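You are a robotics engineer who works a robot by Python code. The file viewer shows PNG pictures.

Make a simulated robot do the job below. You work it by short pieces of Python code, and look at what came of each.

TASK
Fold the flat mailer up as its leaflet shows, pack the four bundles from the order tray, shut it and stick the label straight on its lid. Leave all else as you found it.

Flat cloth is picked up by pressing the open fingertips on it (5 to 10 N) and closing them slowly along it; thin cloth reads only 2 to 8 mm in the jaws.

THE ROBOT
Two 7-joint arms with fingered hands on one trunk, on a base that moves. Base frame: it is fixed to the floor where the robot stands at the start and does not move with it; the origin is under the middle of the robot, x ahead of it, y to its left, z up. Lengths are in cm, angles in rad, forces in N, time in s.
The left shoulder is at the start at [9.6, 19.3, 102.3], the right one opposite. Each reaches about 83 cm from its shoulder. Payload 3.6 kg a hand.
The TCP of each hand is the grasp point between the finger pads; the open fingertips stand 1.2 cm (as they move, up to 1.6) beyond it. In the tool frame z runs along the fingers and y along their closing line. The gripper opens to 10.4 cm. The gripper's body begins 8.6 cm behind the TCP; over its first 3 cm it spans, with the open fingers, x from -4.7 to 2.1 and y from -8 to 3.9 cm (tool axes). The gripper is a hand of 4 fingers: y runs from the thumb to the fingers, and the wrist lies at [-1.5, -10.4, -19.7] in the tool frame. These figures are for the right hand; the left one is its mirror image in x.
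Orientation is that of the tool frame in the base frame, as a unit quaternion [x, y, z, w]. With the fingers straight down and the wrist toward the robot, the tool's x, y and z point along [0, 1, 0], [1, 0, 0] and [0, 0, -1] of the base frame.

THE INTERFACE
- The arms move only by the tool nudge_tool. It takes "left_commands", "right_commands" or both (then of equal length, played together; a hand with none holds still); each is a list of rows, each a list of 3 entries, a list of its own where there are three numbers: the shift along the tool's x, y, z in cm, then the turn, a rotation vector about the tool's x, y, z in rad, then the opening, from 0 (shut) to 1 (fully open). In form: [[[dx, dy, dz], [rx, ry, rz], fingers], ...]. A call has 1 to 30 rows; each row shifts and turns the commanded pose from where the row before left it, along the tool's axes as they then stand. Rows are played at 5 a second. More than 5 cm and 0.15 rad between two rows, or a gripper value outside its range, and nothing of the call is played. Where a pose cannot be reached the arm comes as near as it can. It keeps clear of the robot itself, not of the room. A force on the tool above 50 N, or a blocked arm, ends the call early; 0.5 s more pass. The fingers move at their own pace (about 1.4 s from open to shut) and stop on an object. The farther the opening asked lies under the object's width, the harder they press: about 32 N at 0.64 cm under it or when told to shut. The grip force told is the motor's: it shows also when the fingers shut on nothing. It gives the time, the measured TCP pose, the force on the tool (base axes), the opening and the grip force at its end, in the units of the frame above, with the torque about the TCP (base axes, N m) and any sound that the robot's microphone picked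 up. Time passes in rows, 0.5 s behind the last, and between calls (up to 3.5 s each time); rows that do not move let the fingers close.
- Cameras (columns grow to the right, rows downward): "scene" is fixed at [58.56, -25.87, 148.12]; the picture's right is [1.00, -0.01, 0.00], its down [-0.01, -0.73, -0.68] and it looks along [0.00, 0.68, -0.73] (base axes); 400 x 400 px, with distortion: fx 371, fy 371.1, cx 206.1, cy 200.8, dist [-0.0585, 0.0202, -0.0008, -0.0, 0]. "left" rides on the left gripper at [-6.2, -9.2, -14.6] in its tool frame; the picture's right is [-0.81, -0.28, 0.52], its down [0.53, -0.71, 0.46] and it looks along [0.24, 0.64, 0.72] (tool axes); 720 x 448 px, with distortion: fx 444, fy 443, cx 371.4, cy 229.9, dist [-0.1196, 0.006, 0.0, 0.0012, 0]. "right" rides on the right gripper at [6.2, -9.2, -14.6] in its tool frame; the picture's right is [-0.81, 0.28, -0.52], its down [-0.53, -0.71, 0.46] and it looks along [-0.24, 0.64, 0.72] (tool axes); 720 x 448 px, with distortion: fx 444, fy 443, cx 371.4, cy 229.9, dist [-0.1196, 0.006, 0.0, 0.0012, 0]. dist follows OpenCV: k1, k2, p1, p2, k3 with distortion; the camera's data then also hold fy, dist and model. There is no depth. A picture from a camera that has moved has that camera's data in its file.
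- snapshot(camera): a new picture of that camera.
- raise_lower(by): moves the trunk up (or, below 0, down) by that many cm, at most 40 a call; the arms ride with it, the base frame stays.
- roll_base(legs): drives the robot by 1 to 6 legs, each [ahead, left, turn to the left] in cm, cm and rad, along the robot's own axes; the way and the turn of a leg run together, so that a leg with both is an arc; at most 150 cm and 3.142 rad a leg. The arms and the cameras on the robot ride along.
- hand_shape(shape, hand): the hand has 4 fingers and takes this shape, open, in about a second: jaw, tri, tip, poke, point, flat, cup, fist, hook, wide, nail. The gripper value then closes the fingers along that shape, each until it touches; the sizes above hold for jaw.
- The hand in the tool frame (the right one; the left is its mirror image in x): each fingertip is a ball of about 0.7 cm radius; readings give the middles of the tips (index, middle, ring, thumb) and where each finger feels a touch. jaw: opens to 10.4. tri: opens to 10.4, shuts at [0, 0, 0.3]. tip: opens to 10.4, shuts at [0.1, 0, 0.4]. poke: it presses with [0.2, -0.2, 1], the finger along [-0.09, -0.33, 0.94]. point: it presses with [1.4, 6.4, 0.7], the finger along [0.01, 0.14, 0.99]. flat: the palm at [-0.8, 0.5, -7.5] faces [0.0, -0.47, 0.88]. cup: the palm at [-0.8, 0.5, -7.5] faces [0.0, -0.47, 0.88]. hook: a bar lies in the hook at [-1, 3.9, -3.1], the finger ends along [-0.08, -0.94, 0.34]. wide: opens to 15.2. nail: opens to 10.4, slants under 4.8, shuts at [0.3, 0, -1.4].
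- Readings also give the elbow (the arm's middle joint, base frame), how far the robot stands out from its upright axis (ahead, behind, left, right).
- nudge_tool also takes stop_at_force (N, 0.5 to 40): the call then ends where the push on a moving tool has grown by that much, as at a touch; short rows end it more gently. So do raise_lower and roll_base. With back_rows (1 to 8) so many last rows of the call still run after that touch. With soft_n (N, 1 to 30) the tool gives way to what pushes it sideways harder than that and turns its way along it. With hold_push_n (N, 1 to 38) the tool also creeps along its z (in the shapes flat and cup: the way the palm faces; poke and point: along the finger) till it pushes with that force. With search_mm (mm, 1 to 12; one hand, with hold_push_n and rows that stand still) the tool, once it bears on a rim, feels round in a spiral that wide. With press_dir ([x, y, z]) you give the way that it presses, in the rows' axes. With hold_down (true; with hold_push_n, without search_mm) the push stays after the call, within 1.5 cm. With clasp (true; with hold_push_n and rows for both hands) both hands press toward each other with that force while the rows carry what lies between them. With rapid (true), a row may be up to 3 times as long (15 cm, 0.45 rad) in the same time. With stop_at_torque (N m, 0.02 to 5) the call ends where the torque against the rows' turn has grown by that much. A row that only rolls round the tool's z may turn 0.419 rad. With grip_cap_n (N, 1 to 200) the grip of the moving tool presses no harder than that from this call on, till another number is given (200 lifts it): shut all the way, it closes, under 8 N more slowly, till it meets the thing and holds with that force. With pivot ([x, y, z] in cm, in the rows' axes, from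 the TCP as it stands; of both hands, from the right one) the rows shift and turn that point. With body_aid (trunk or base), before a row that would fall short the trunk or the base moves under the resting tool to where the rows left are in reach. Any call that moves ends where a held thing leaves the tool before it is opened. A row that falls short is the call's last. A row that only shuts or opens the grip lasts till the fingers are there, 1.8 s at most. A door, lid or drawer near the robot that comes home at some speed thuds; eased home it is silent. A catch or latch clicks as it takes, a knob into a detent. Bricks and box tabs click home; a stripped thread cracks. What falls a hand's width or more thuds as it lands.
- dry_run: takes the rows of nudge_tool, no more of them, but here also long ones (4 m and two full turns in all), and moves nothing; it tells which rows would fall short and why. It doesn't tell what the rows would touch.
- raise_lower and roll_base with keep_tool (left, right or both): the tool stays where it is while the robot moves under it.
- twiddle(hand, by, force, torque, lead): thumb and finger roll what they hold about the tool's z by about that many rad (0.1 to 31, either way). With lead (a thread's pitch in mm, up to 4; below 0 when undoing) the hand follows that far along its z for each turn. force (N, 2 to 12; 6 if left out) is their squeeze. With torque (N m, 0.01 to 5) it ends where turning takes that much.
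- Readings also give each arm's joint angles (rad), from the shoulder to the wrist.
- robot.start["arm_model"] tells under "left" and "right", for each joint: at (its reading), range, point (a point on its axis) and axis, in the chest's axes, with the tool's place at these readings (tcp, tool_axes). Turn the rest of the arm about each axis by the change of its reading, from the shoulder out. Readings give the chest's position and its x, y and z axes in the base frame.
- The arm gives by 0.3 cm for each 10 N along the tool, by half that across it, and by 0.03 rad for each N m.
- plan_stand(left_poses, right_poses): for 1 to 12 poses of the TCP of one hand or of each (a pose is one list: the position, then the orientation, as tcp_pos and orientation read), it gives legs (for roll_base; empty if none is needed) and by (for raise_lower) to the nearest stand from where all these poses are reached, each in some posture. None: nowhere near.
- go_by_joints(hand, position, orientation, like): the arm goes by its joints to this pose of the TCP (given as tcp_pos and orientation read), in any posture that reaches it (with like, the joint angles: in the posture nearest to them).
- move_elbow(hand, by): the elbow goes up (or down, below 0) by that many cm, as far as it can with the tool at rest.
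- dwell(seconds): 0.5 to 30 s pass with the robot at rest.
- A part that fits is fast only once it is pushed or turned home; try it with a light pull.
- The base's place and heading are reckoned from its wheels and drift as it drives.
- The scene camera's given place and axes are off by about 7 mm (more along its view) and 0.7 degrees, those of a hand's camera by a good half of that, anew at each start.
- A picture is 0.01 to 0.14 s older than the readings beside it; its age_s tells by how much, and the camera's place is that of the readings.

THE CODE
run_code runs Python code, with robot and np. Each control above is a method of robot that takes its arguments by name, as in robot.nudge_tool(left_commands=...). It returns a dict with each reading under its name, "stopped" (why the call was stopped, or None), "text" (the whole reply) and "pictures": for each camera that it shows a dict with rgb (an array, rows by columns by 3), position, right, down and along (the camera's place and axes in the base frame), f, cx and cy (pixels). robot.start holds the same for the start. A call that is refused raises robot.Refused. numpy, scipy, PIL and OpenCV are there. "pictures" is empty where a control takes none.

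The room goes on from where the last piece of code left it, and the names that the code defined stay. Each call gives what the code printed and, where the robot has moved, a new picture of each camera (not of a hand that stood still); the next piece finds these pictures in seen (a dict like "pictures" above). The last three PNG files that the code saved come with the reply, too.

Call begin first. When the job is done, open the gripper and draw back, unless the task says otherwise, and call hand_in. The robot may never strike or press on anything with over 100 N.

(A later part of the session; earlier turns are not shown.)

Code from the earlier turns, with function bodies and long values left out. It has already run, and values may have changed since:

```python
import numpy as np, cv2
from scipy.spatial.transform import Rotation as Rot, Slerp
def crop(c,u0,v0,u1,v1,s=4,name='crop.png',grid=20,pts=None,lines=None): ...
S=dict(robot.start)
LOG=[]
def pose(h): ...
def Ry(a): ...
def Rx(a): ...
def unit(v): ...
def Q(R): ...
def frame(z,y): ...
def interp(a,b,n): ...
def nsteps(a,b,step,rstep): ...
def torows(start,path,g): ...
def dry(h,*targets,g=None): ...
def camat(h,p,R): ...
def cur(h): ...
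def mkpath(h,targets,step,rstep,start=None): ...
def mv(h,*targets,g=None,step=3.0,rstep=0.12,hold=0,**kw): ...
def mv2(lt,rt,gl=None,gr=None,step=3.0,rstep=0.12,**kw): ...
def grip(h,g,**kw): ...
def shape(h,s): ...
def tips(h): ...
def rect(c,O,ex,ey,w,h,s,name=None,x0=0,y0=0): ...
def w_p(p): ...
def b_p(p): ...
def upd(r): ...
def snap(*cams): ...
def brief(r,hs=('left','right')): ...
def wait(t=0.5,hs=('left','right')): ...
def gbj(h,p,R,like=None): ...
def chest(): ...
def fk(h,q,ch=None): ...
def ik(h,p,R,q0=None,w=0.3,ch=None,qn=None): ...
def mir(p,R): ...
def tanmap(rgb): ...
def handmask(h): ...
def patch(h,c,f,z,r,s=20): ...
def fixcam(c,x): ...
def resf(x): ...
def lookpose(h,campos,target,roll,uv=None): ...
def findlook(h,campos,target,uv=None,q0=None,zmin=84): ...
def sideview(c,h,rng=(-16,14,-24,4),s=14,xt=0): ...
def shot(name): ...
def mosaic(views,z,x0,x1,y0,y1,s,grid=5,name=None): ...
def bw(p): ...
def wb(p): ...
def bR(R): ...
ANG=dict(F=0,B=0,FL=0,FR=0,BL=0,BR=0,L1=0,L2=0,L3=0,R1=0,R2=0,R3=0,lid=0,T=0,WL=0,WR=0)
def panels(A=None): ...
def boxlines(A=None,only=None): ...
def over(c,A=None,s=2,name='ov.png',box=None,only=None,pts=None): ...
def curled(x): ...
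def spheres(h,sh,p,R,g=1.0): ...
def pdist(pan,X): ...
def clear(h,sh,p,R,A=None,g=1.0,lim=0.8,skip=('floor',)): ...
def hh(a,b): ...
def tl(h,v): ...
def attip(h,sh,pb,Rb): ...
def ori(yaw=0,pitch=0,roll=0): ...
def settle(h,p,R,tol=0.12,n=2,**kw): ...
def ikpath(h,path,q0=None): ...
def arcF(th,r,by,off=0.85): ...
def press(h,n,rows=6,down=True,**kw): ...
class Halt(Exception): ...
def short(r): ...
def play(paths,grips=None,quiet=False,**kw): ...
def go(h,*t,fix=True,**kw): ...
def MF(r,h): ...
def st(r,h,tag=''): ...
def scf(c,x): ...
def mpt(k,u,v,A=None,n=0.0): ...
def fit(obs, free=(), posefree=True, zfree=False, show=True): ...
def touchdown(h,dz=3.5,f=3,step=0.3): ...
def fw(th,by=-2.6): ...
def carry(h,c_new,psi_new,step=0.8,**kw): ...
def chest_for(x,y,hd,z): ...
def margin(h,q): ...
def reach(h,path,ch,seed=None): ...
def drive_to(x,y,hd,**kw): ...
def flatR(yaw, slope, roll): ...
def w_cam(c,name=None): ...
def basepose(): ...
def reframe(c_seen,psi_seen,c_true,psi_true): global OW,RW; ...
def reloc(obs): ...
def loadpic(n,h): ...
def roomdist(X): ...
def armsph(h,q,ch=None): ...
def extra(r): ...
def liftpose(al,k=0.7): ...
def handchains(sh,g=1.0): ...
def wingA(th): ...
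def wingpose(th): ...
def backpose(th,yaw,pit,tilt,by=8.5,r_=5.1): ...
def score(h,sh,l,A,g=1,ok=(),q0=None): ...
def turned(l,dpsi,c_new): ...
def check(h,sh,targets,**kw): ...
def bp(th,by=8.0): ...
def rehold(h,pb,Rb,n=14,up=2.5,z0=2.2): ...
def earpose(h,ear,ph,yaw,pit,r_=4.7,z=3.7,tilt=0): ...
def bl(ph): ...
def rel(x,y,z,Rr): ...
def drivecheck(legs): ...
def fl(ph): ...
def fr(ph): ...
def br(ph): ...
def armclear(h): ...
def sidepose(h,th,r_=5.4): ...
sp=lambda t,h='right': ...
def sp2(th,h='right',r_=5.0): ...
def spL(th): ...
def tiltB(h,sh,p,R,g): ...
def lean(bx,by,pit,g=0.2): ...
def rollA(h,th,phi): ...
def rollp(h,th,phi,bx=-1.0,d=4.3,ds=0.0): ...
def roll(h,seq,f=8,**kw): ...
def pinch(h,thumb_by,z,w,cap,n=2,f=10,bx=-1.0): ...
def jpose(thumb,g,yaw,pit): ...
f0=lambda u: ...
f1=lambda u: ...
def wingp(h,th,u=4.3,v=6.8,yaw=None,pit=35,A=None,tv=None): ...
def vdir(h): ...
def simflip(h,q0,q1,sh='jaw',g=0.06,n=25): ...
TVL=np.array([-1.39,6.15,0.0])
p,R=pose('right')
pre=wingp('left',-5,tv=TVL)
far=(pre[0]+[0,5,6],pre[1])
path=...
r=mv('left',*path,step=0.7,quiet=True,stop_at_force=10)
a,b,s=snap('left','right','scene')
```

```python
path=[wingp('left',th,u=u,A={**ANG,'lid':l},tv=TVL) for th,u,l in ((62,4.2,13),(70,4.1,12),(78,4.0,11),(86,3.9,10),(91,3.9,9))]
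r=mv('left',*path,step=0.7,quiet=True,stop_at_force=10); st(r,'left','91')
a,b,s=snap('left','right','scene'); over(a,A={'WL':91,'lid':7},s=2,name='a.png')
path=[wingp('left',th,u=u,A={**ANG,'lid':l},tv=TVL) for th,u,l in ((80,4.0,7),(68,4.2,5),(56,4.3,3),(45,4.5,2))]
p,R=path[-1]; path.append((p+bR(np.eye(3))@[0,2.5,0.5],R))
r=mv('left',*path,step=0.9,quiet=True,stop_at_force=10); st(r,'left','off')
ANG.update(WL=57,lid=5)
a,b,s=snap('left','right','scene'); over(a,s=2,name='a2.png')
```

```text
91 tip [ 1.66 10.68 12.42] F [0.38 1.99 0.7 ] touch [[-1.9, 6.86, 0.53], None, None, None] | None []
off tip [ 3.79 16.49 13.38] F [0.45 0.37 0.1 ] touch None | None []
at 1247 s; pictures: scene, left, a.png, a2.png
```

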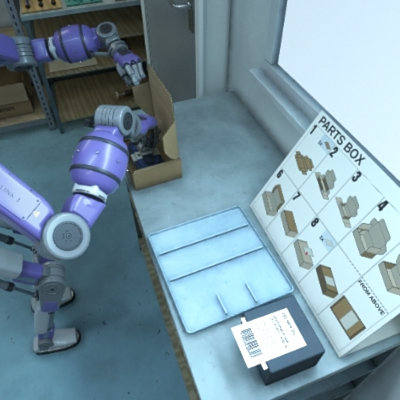

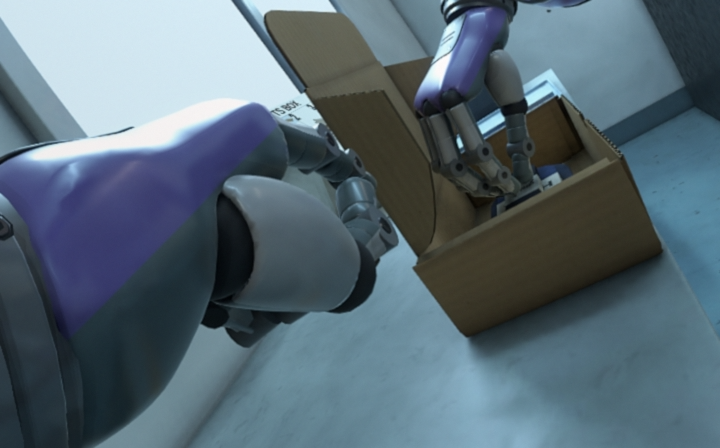

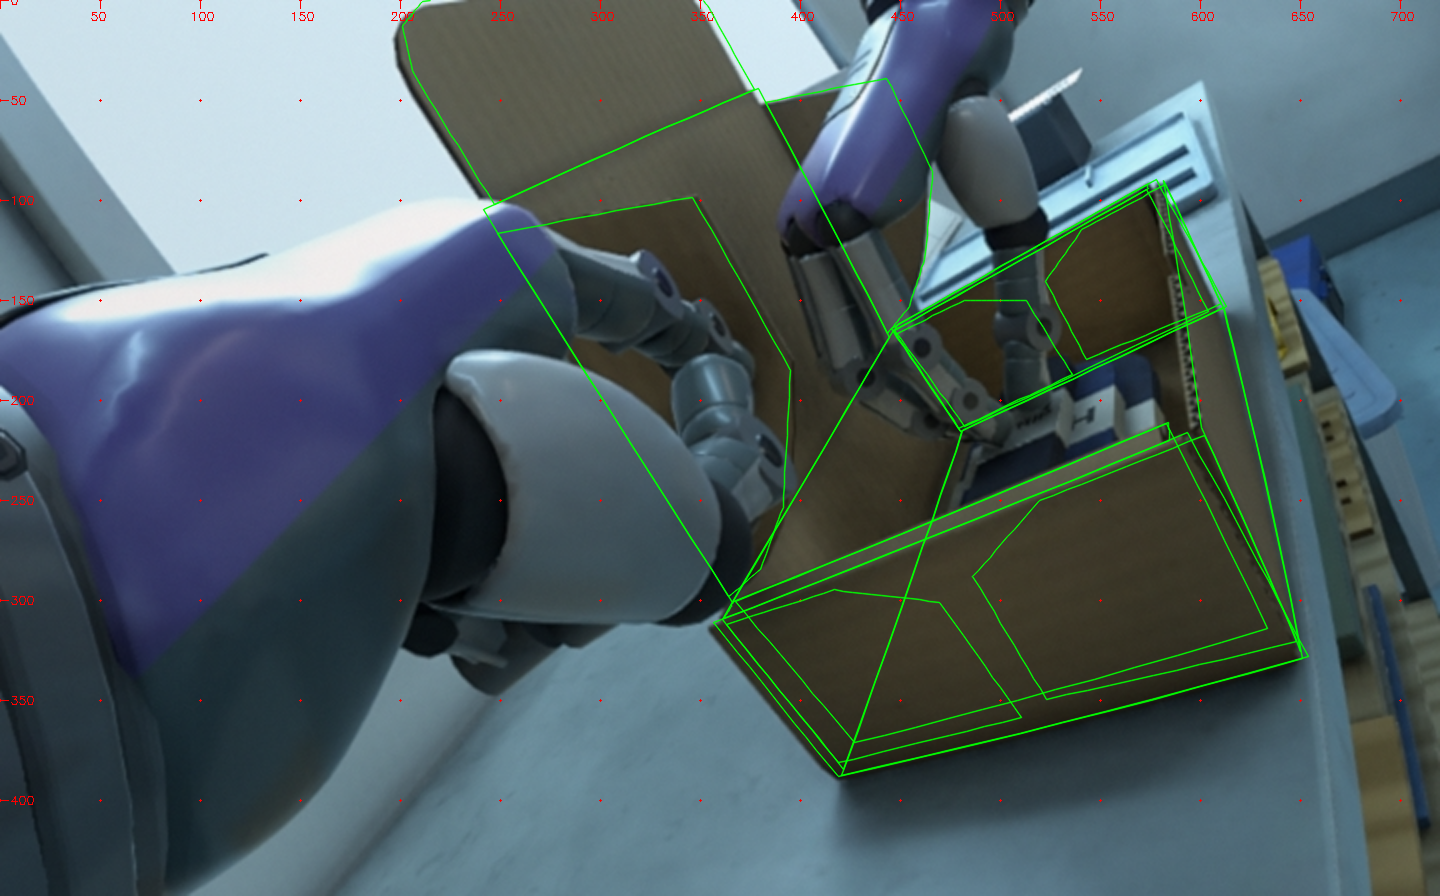

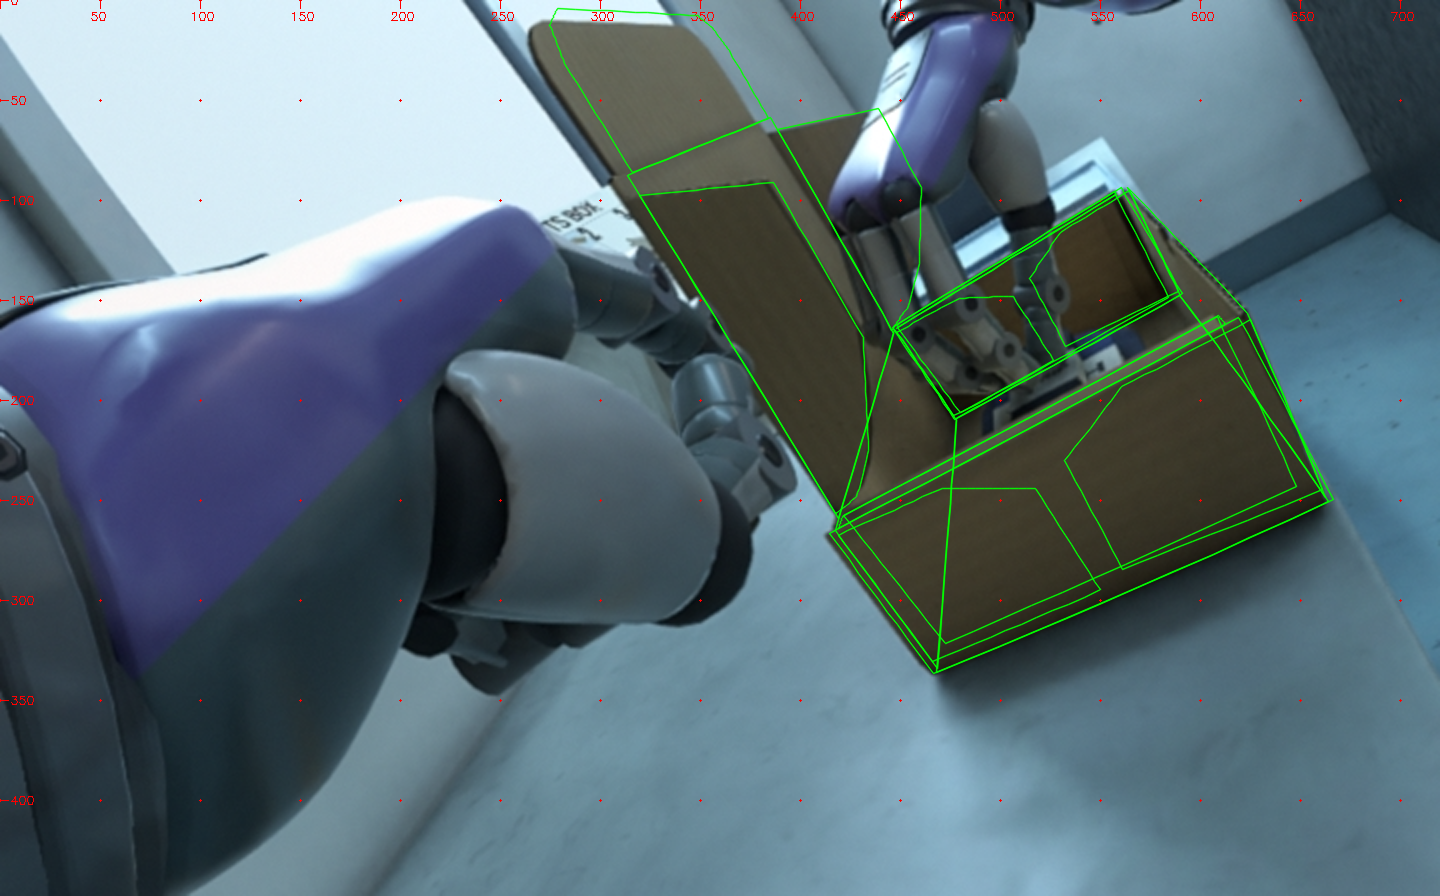

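```python
ANG.update(lid=2.5,WL=60,B=89.5)
pLh=attip('left',TVL*[-1,1,1],[-2.8,10.85,8.6],ori(-70,20))
pL,RL=pose('left')
via=(pLh[0]+[-1,5,3],pLh[1])
check('left','point',[via,pLh],g=1.0)
def tuckp(T,lid=None,u=4.2,lead=0,by=-0.5,A=None):
    A=dict(ANG if A is None else A); A['T']=T
    if lid is not None: A['lid']=lid
    o,U,V,N,_=panels(A)['T']; ang=A['B']-90+A['lid']+T
    Rw=bR(ori(0,ang+lead)); return bw(o+u*U+by*V)-Rw@np.array([0,0,0.35]),Rw
pR,RR=pose('right')
top=tuckp(0); above=(top[0]+[0,0,4],top[1])
path=[(pR+[0,0,3],RR),(bw([-4,-1,14]),bR(ori(30,14))),(bw([-3,-1,27]),bR(ori(10,5))),above]
q=check('right','jaw',path,g=0.06)
q=check('right','jaw',[top],g=0.25,start=above,q0=q)
arc=[tuckp(T,lead=l) for T,l in ((10,12),(20,15),(35,10),(50,5),(65,0),(80,-5),(96,-10))]
q=check('right','jaw',arc,g=0.0,start=top,q0=q,A=lambda t:{'T':96*t})
for t in arc[-3:]: print(hh(('right','jaw',*t,0),('left','point',*pLh)))
```

```text
check left n=7 reach err 0.00 margin 0.48 qend [ 0.71  1.06 -0.37  2.03  1.71 -0.85 -0.81] {}
check right n=15 reach err 0.00 margin 0.04 qend [ 1.93  0.31 -0.99  1.84  0.82 -1.89  1.09] {}
check right n=2 reach err 0.00 margin 0.15 qend [ 1.86  0.34 -1.04  1.88  0.76 -1.83  1.12] {}
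check right n=15 reach err 0.00 margin 0.18 qend [ 1.53  0.44 -1.91  1.93 -1.32 -1.8   1.78] {'T:index': (-0.5, 0), 'T:middle': (-0.5, 0), 'T:ring': (-0.5, 0), 'T:thumb': (-0.8, 4)}
(12.9, 'cam', 'index')
(11.4, 'cam', 'index')
(9.7, 'cam', 'index')
at 1247 s; pictures: none, as the robot has not moved
```

```python
go('left',via,pLh,step=2.5)
touchdown('left',2.2,2.5,0.25)
r=press('left',8,rows=6,press_dir=vdir('left'))
print(wb(tips('left')[0]))
pR,RR=pose('right')
go('right',(pR+[0,0,3],RR),step=1)
top=tuckp(0,lead=8); above=(top[0]+[-0.3,0,4],top[1])
path=[(bw([-4,-1,14]),bR(ori(30,14))),(bw([-2,-1,27]),bR(ori(10,15))),above]
check('right','jaw',path,g=0.06)
go('right',*path,g=0.25)
a,b,s=snap('left','right','scene'); over(a,s=2,name='a.png'); over(b,s=2,name='b.png')
```

```text
left at [54.18 16.96 82.45] err [ 0.1  -0.05 -0.1 ] F=[ 0.22 -0.29 -0.1 ] q=[ 0.73  1.08 -0.4   2.03  1.71 -0.83 -0.81]
  !! ['heard: click, click', "stopped in row 9 (left hand): the force on the tool changed by as much as was asked; the commanded pose now lies on the row's line, as far along as the tool got"]
touchdown tip [-2.61 10.36  7.06] F [ 0.94 -0.65  1.  ] touch [[-1.29, 5.95, 0.13], None, None, None] | stopped in row 9 (left hand): the force on the tool changed by as much as was asked; the commanded pose now lies on the row's line, as far along as the tool got 
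t=1254.7 stop=None
  left p=[54.14 16.59 80.21] F=[ 1.07 -3.88  5.2 ] T=[-0.26 -0.05  0.  ] w=0.01 gf=0.1
  ! left_mean force: [1.28, -2.42, 4.17]
  ! left_touch: [[-1.4, 6.1, -0.07], -, -, -]
  ! right_mean force: [0.09, 0.23, 17.82]
  ! right_touch: [-, -, -, [0.37, -1.4, 1.19]]
  ! heard: click, click
  ! stops so far: 1
[-2.62 10.17  6.44]
  right at [58.51  0.57 83.85] err [-0.08 -0.09 -0.04] F=[0.7  0.49 0.4 ] q=[ 1.14  0.5  -0.76  2.08  0.72 -1.28  0.18]
check right n=13 reach err 0.00 margin 0.04 qend [ 1.82  0.3  -0.93  1.98  0.61 -1.93  1.07] {}
  right at [ 64.37   0.59 103.62] err [-0.05  0.17 -0.16] F=[-0.06  0.44  1.6 ] q=[ 1.98  0.38 -1.1   1.98  0.76 -1.82  1.22]
at 1261 s; pictures: scene, right, left, a.png, b.png
```

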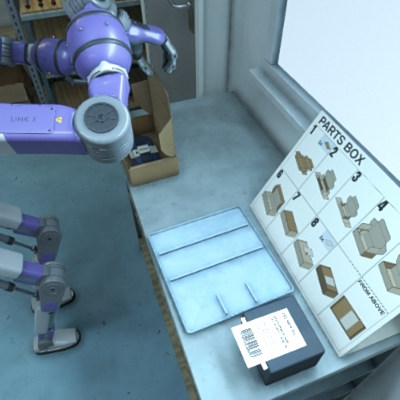

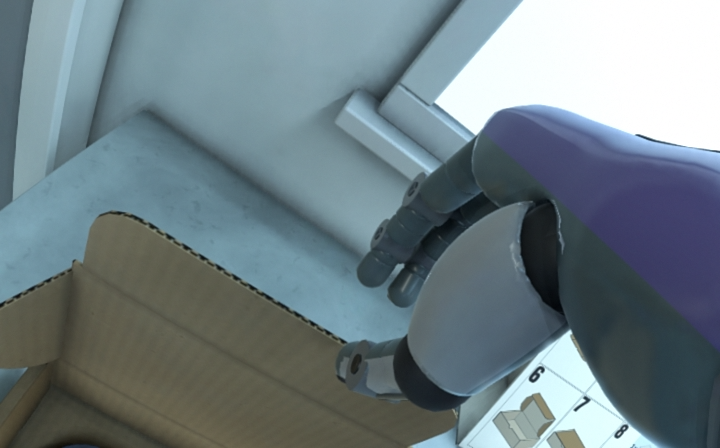

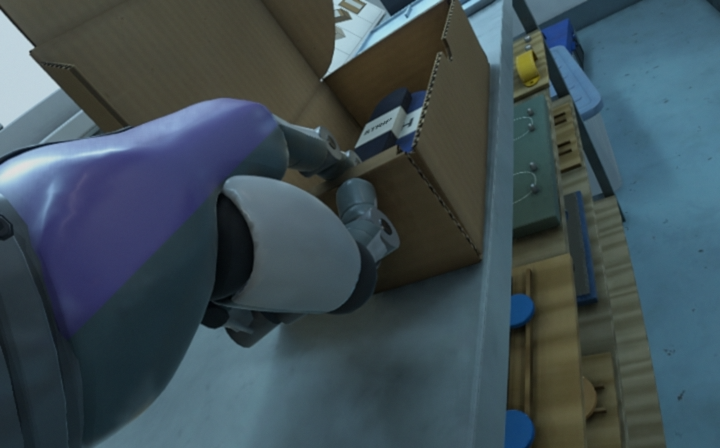

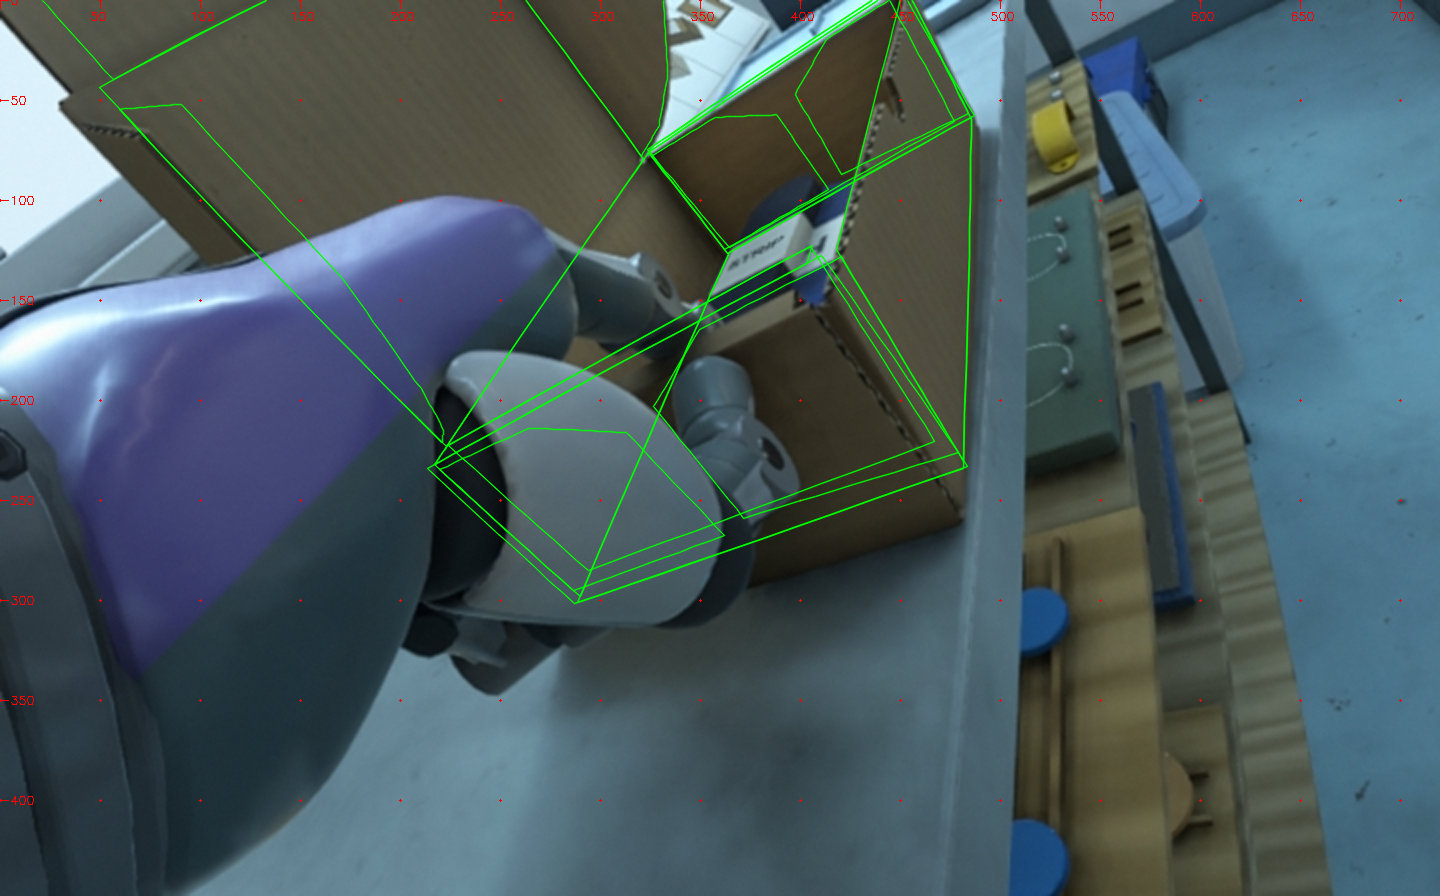

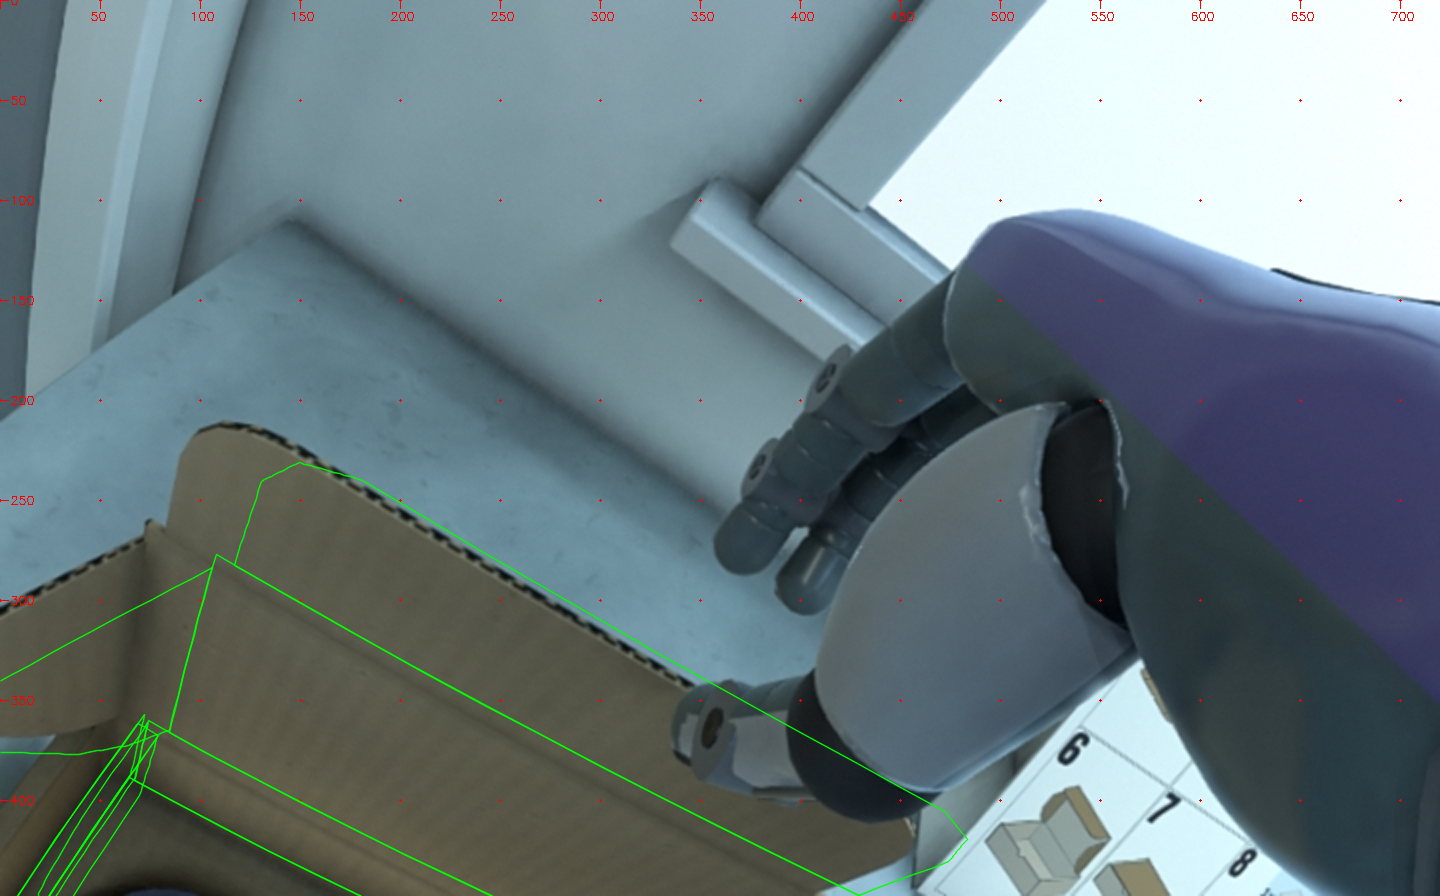

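```python
print(S['left_contact_force'],wb(tips('left')[0]),S['left_fingertips'][0])
p,R=pose('left')
r=mv('left',(p+[0,-0.3,0.8],R),(p+[0,-0.3,3.0],R),step=0.4,quiet=True); st(r,'left','up')
go('left',(p+[-1,5,8],R))
a,b,s=snap('left','right','scene'); over(a,s=2,name='a.png'); over(s,s=6,box=(90,60,290,240),name='s.png')
```

```text
[-0.63  0.01  3.5 ] [-2.73 10.59  4.75] [-1.42, 6.33, 0.0]
up tip [-2.8  10.37  7.53] F [-0.24  0.51  0.  ] touch None | None []
  left at [53.02 22.02 86.49] err [-0.1   0.12 -0.11] F=[-0.42 -0.28  0.4 ] q=[ 0.56  1.25 -0.15  2.04  1.98 -0.86 -0.95]
at 1266 s; pictures: scene, left, a.png, s.png
```

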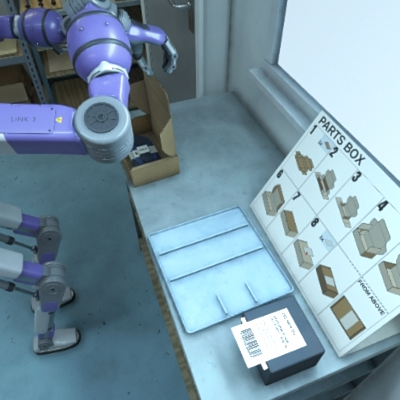

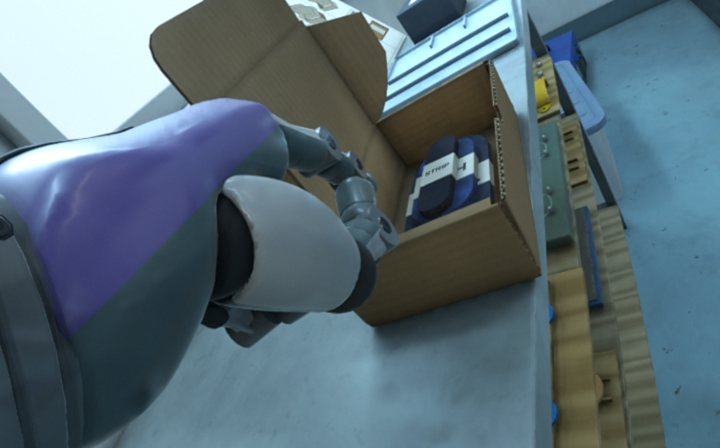

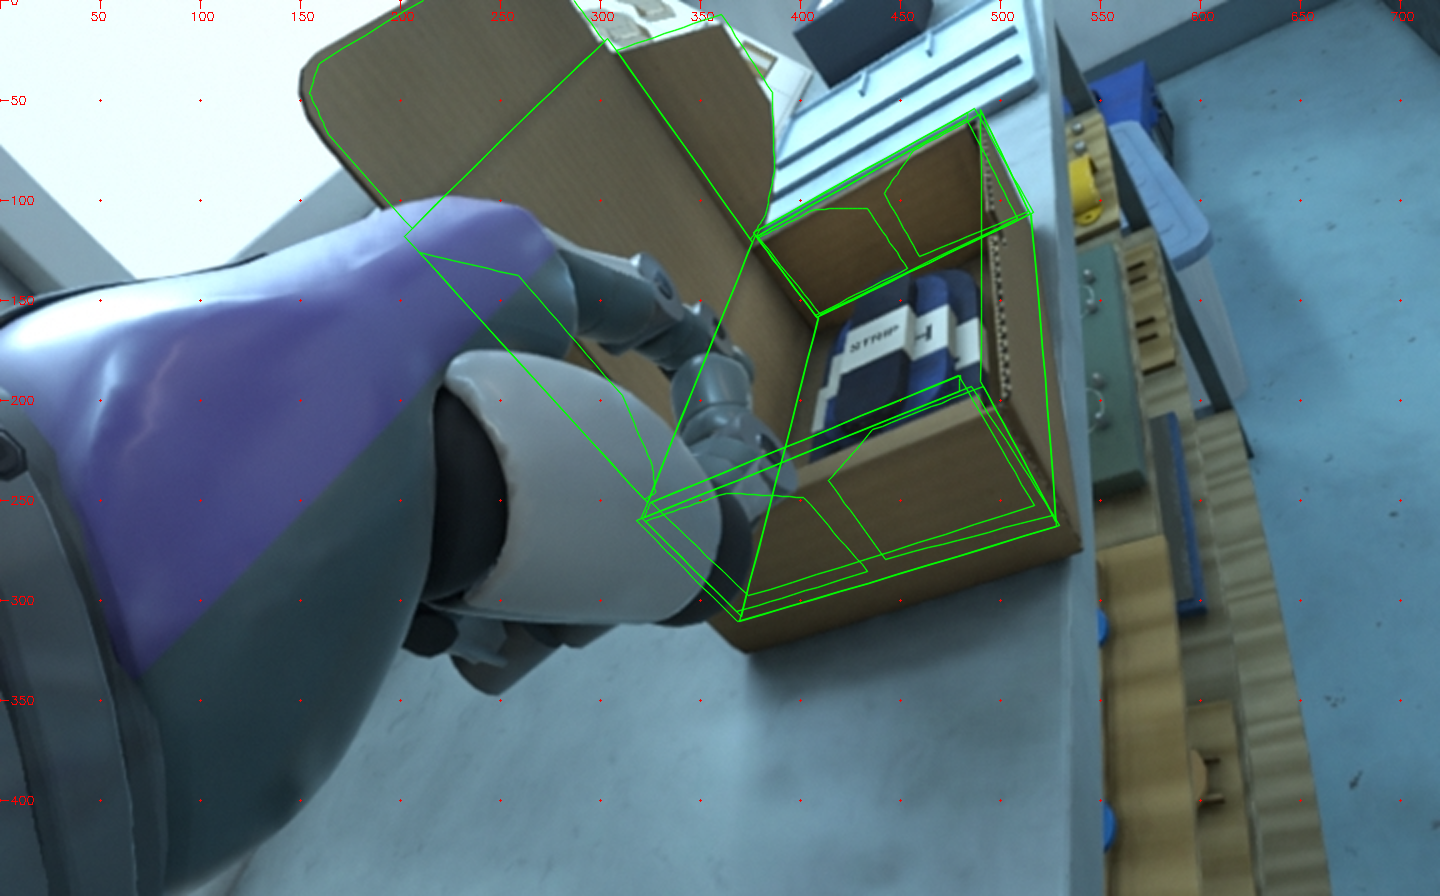

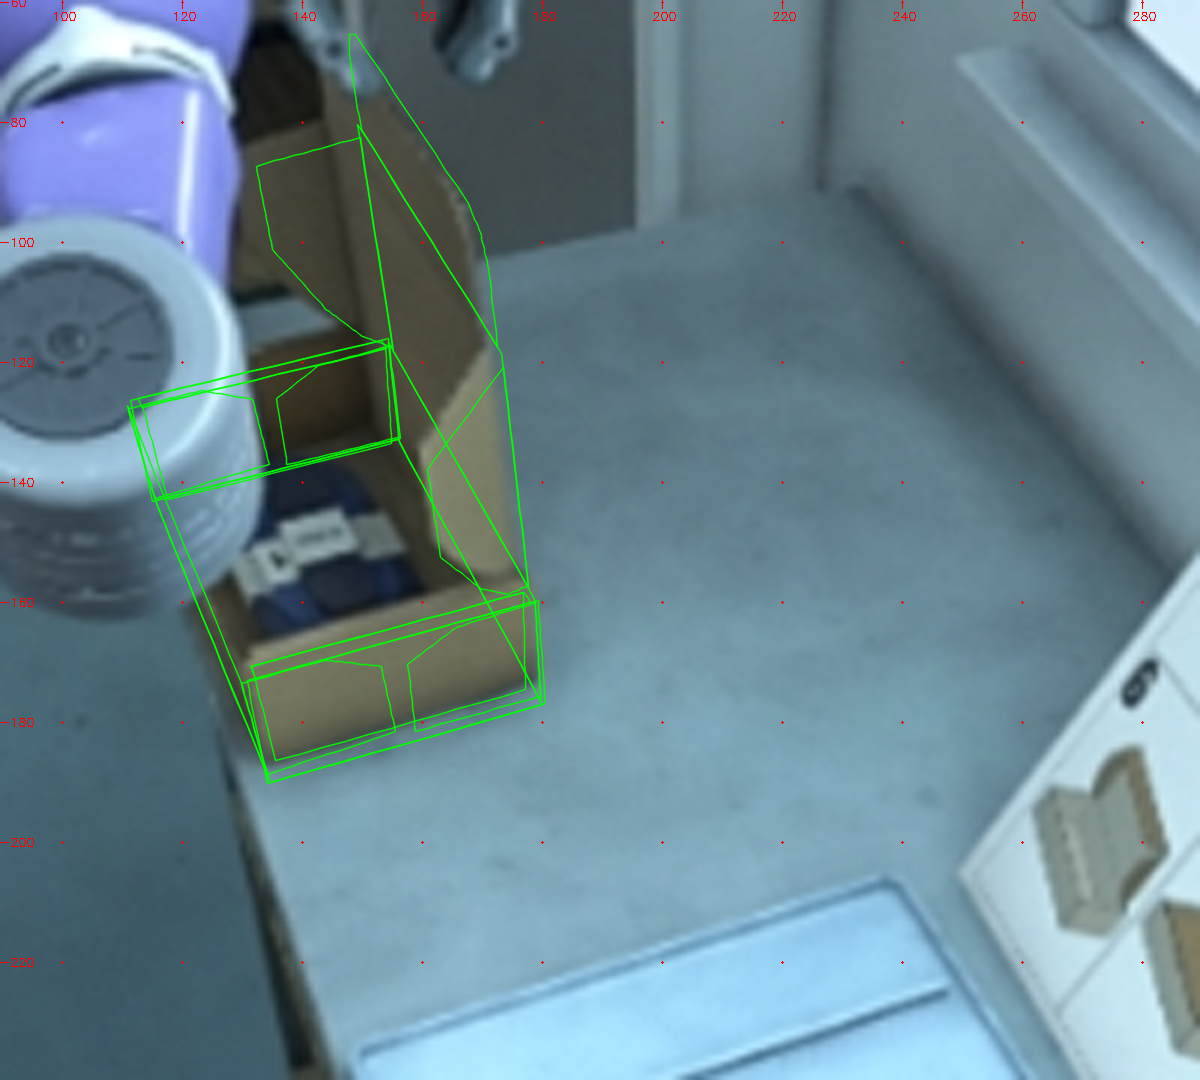

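```python
obs=[(a,('L1',0,-6.78,-0.15),(541,274)),(a,('L1',0,6.78,-0.15),(374,326)),(a,('F',6.3,11),(502,201)),(a,('F',6.3,-11),(491,62)),(a,('WR',5.4,10.5),(360,12)),(a,('WR',0,12.2),(306,26)),
     (b,('lid',12.9,10.2),(74,260)),(b,('WL',0,12.2),(72,270))]
fit(obs,free=['lid','WR'])
over(a,s=2,name='a.png')
path=[(bw([-3,-1,27]),bR(ori(15,15))),(bw([-5,-2,17]),bR(ori(35,14))),(bw([-2.5,-1,10]),bR(ori(45,14)))]
check('right','jaw',path,g=0.25)
go('right',*path)
b=snap('right'); over(b,s=2,name='b.png'); crop(b,100,60,460,300,s=4,name='c.png',grid=0);
```

```text
fit c [58.03  1.99 76.05] psi 4.77 deg {'lid': np.float64(0.8), 'WR': np.float64(81.7)} res [ 0.5  2.5 -3.3  0.3 -0.8 -0.3  2.1 -3.9 -2.4 -0.7 -3.9  4.2 -0.2  3.3  0.3  0.8]
check right n=12 reach err 0.00 margin 0.05 qend [ 1.53  0.79 -1.27  2.25  0.69 -0.95  0.63] {}
  right at [55.64  0.63 86.07] err [ 0.02 -0.16  0.02] F=[ 0.12 -0.26 -0.3 ] q=[ 1.5   0.79 -1.24  2.25  0.69 -0.96  0.61]
at 1269 s; pictures: scene, right, a.png, b.png, c.png
```

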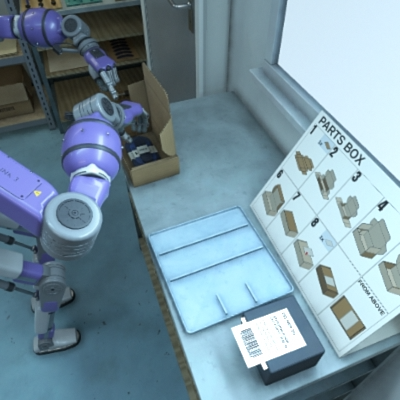

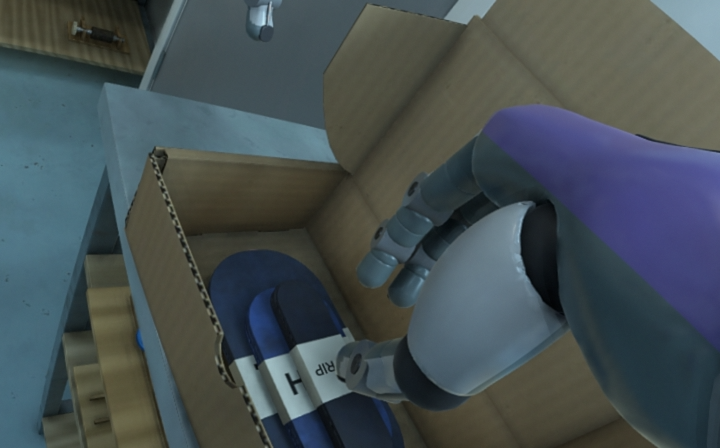

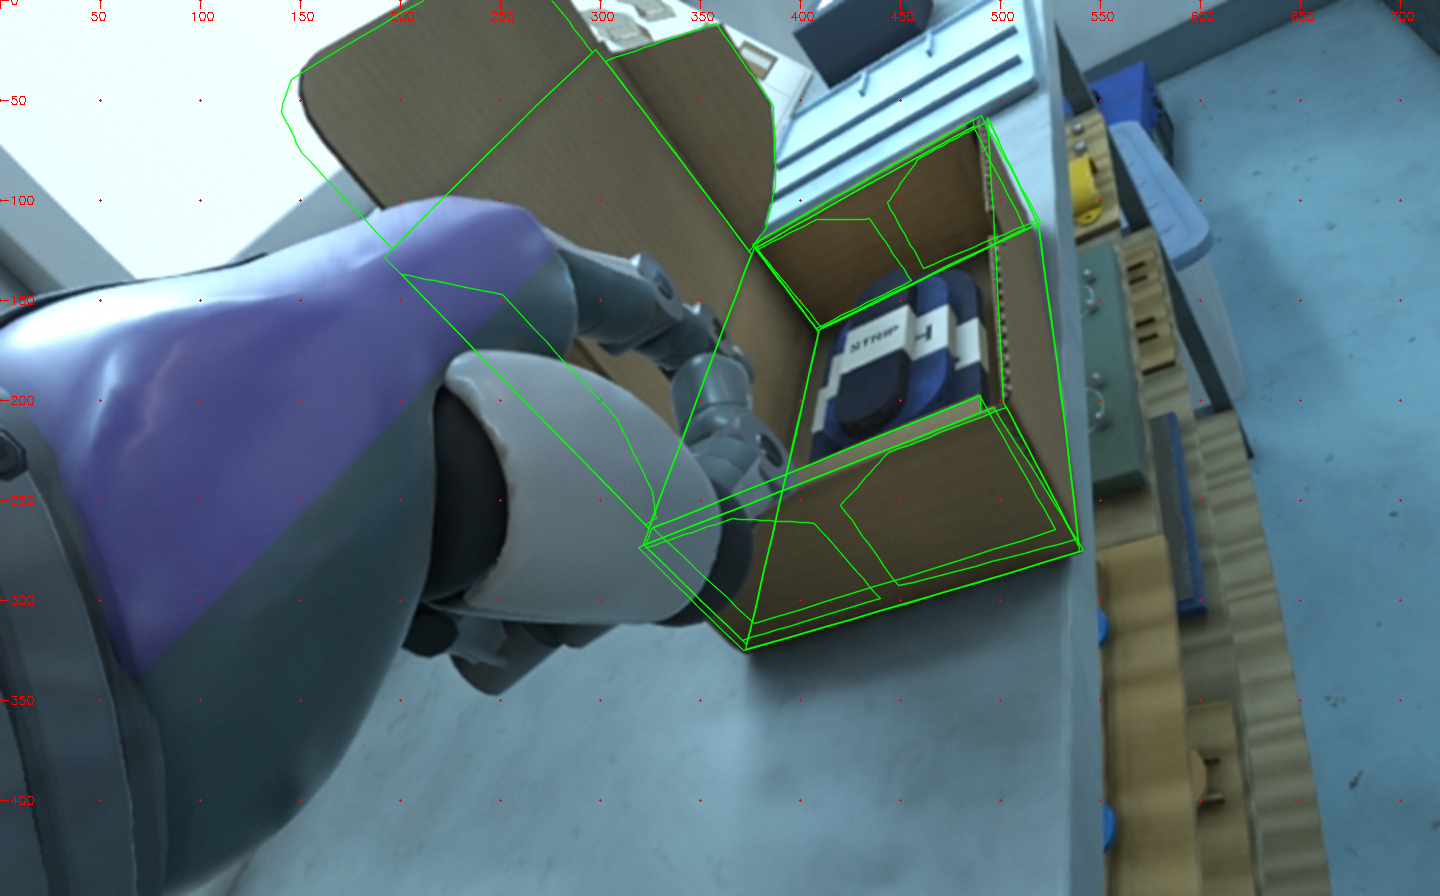

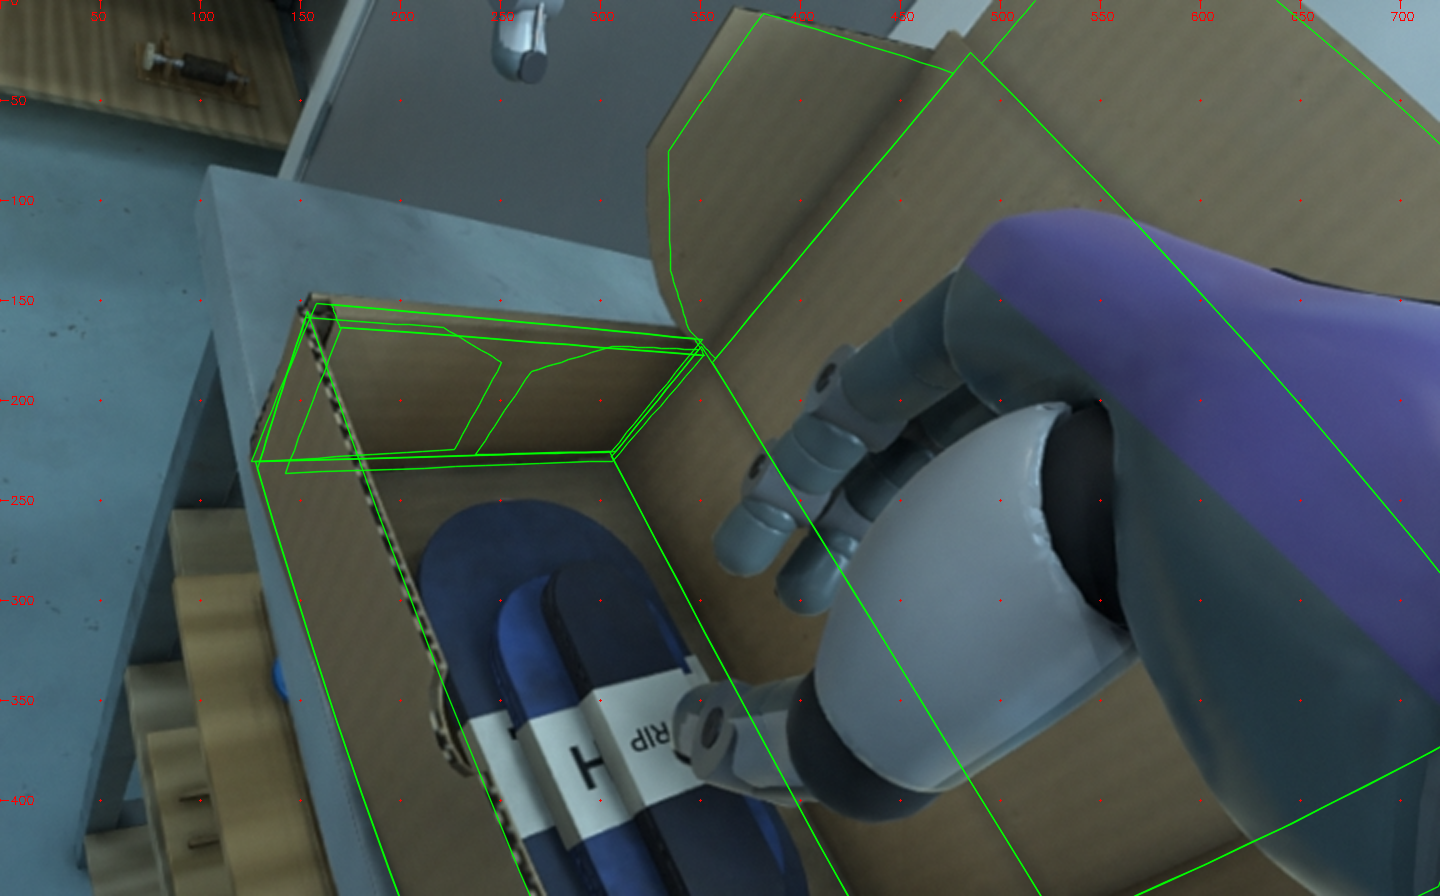

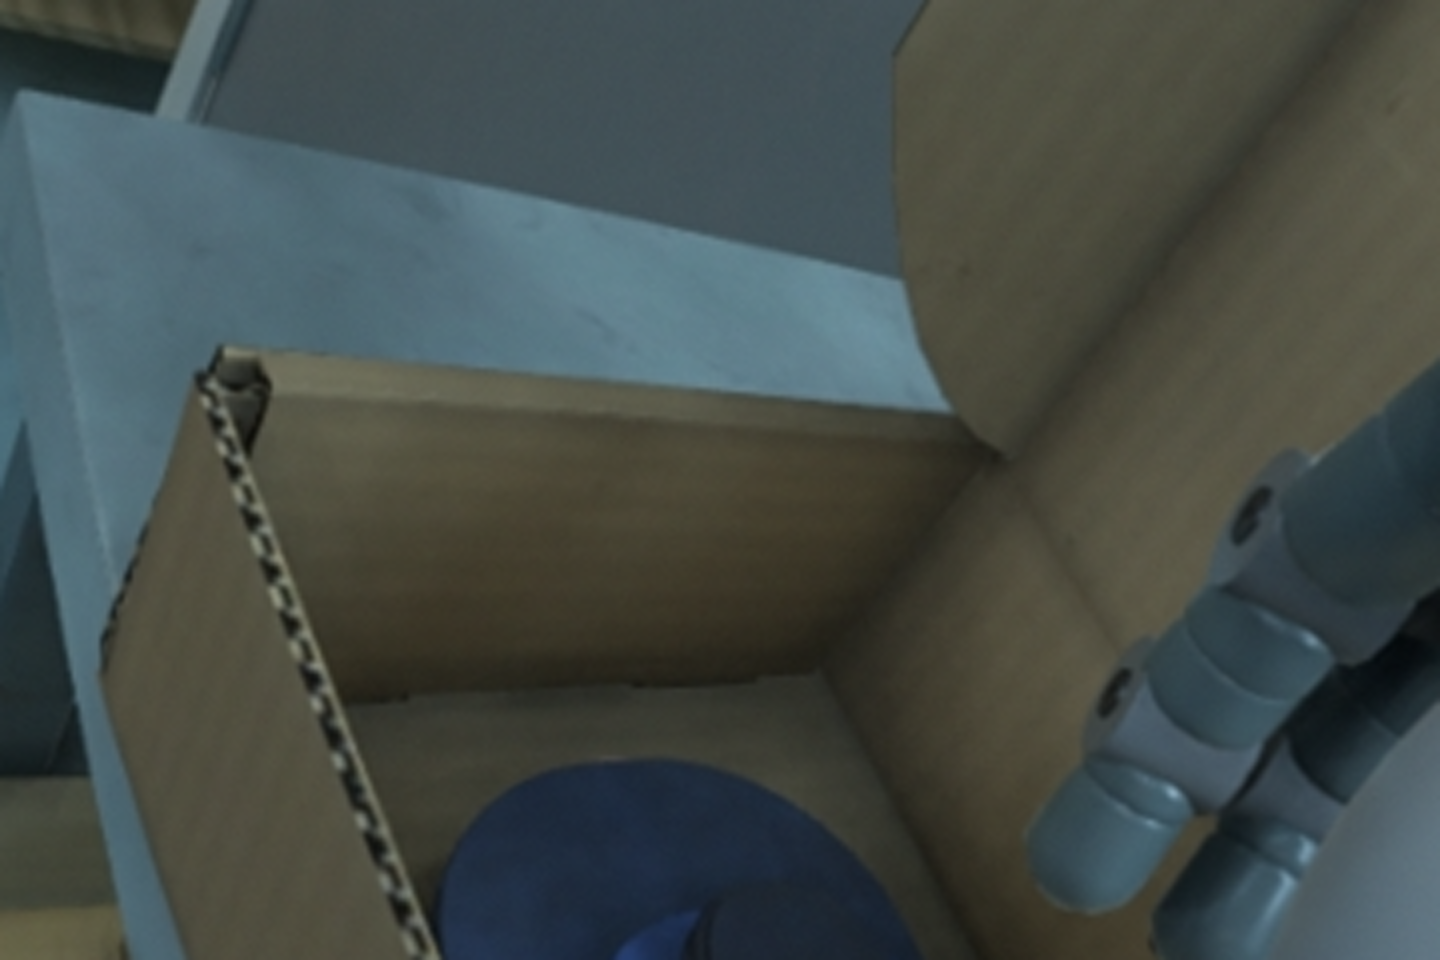

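```python
for i,r in enumerate(LOG):
    ls=[l for l in r['text'].split('\n') if 'heard' in l]
    if ls: print(i,r['time_s'],ls,'L',np.round(r['left_tcp_pos'],1),np.round(r['left_contact_force'],1),'R',np.round(r['right_tcp_pos'],1),np.round(r['right_contact_force'],1),r['stopped'] and r['stopped'][:40])
i0=[i for i,r in enumerate(LOG) if 'heard' in r['text']][-2]
for r in LOG[i0-1:]:
    p=np.array(r['left_tcp_pos']); R=Rot.from_quat(r['left_orientation']).as_matrix()
    print(r['time_s'],np.round(p+R@r['left_fingertips'][0],2),np.round(r['left_contact_force'],1),r.get('left_touch'),np.round(r['right_contact_force'],1))
print(LOG[i0]['text'])
```

```text
116 231.9 ['heard: thud'] L [75.4 27.4 90.2] [-0.7 -0.2 -0.2] R [ 46.7  -9.  103.1] [ 0.3  0.4 -0.4] stopped in row 8 (left hand): the arm wa
398 836.2 ['heard: click, click, click, click'] L [56.8  4.  77.5] [-0.9 -0.  14.7] R [ 57.9 -10.6  79.4] [-0.1 -0.3 -0.1] None
585 1253.0 ['heard: click, click'] L [54.2 16.7 80.8] [ 0.9 -0.6  1. ] R [58.6  0.7 80.8] [-0.3  0.3 16.5] stopped in row 9 (left hand): the force 
586 1254.7 ['heard: click, click'] L [54.1 16.6 80.2] [ 1.1 -3.9  5.2] R [58.6  0.7 80.9] [-0.2  0.9 17.6] None
1250.6 [55.22 11.05 84.51] [ 0.2 -0.3 -0.1] None [ 0.  0. 17.]
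1253.0 [55.36 10.68 83.11] [ 0.9 -0.6  1. ] [[-1.29, 5.95, 0.13], None, None, None] [-0.3  0.3 16.5]
1254.7 [55.36 10.49 82.49] [ 1.1 -3.9  5.2] [[-1.4, 6.1, -0.07], None, None, None] [-0.2  0.9 17.6]
1255.8 [55.17 11.51 81.45] [ 0.7 -0.2  1.7] [[-1.12, 4.91, -1.22], None, None, None] [0.4 0.8 0.6]
1256.5 [55.11 11.01 81.18] [-0.5 -0.5  2. ] [[-1.14, 5.07, -1.81], None, None, [-2.32, 3.73, -2.09]] [-0.5 -0.9  0.6]
1257.2 [55.31 10.93 80.85] [ 0.3 -1.6  1.9] [[-1.17, 5.28, -2.33], None, None, None] [0.7 0.5 0.4]
1259.9 [55.29 10.92 80.7 ] [0.5 1.7 4.5] [[-1.17, 5.25, -2.31], None, None, [-2.48, 3.61, -2.12]] [0.6 0.5 0.1]
1260.6 [55.28 10.78 80.81] [-0.2 -0.6  3. ] [[-1.2, 5.19, -2.31], None, None, [-2.27, 3.7, -2.12]] [ 0.8  0.1 -0.6]
1261.3 [55.22 10.9  80.8 ] [-0.6  0.   3.5] [[-1.21, 5.23, -2.31], None, None, [-2.26, 3.64, -2.1]] [-0.1  0.4  1.6]
1263.5 [55.17 10.68 83.58] [-0.2  0.5  0. ] None [ 0.   0.1 -1. ]
1264.6 [54.23 15.75 89.01] [ 0.  -0.2  0.1] None [-0.7  0.5 -0.8]
1265.1 [54.41 15.97 88.52] [-0.5  0.3 -0.9] None [-0.2 -0.2  0.7]
1265.6 [54.15 16.12 88.6 ] [-0.4 -0.3  0.4] None [ 0.   1.  -0.3]
1268.3 [54.19 16.27 88.68] [-0.2 -0.  -0.2] None [-0.4  0.1 -1.1]
1269.0 [54.2  16.27 88.68] [-0.1  0.4  0. ] None [-0.8  0.1 -0.4]
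1269.4 [54.2  16.26 88.68] [ 0.1 -0.3  0. ] None [ 0.1 -0.3 -0.3]
time_s: 1253.0
left_tcp_pos: [31.74, 73.0, 80.85]
left_orientation: [0.914, 0.365, 0.065, 0.167]
left_contact_force: [1.1, -0.3, 1.0]
left_torque: [-0.1, -0.03, -0.01]
left_gripper_width: 0.01
left_grasp_force: 0.0
left_shape: point
left_fingertips: [[-1.4, 6.4, 0.0], [0.96, -0.74, -5.73], [2.46, -0.99, -6.29], [-1.81, 3.09, -2.7]]
left_touch: [[-1.29, 5.95, 0.13], -, -, -]
left_joint angles: [0.7, 1.054, -0.407, 2.002, 1.717, -0.808, -0.867]
left_elbow: [-7.38, 90.26, 96.31]
right_tcp_pos: [41.23, 59.33, 80.85]
right_orientation: [0.187, 0.98, 0.071, 0.013]
right_contact_force: [-0.4, 0.2, 16.5]
right_still pressing with: 18
right_torque: [-0.16, 0.13, 0.01]
right_gripper_width: 0.83
right_grasp_force: 0.1
right_shape: jaw
right_fingertips: [[0.61, 1.06, 0.41], [-1.06, 1.02, 0.26], [-2.72, 1.13, 0.07], [0.0, -1.09, 0.13]]
right_touch: [-, -, -, [0.38, -1.42, 1.2]]
right_joint angles: [1.093, 0.501, -0.789, 2.035, 0.688, -1.204, 0.152]
right_elbow: [29.77, 20.77, 88.81]
left joints allow a turn about the tool's z of: [2.967, -2.094]
trunk travel left (down, up): [-35.5, 18.1]
robot x, y, heading: [-3.92, 42.98, 0.343]
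stands out: [53.8, 27.3, 53.6, 39.8]
chest position: [1.47, 44.88, 113.28]
chest axes: [[0.8051, 0.2876, -0.5188], [-0.3364, 0.9417, 0.0001], [0.4886, 0.1744, 0.8549]]
heard: click, click
stops so far: 1
stopped in row 9 (left hand): the force on the tool changed by as much as was asked; the commanded pose now lies on the row's line, as far along as the tool got
at 1269 s; pictures: none, as the robot has not moved
```

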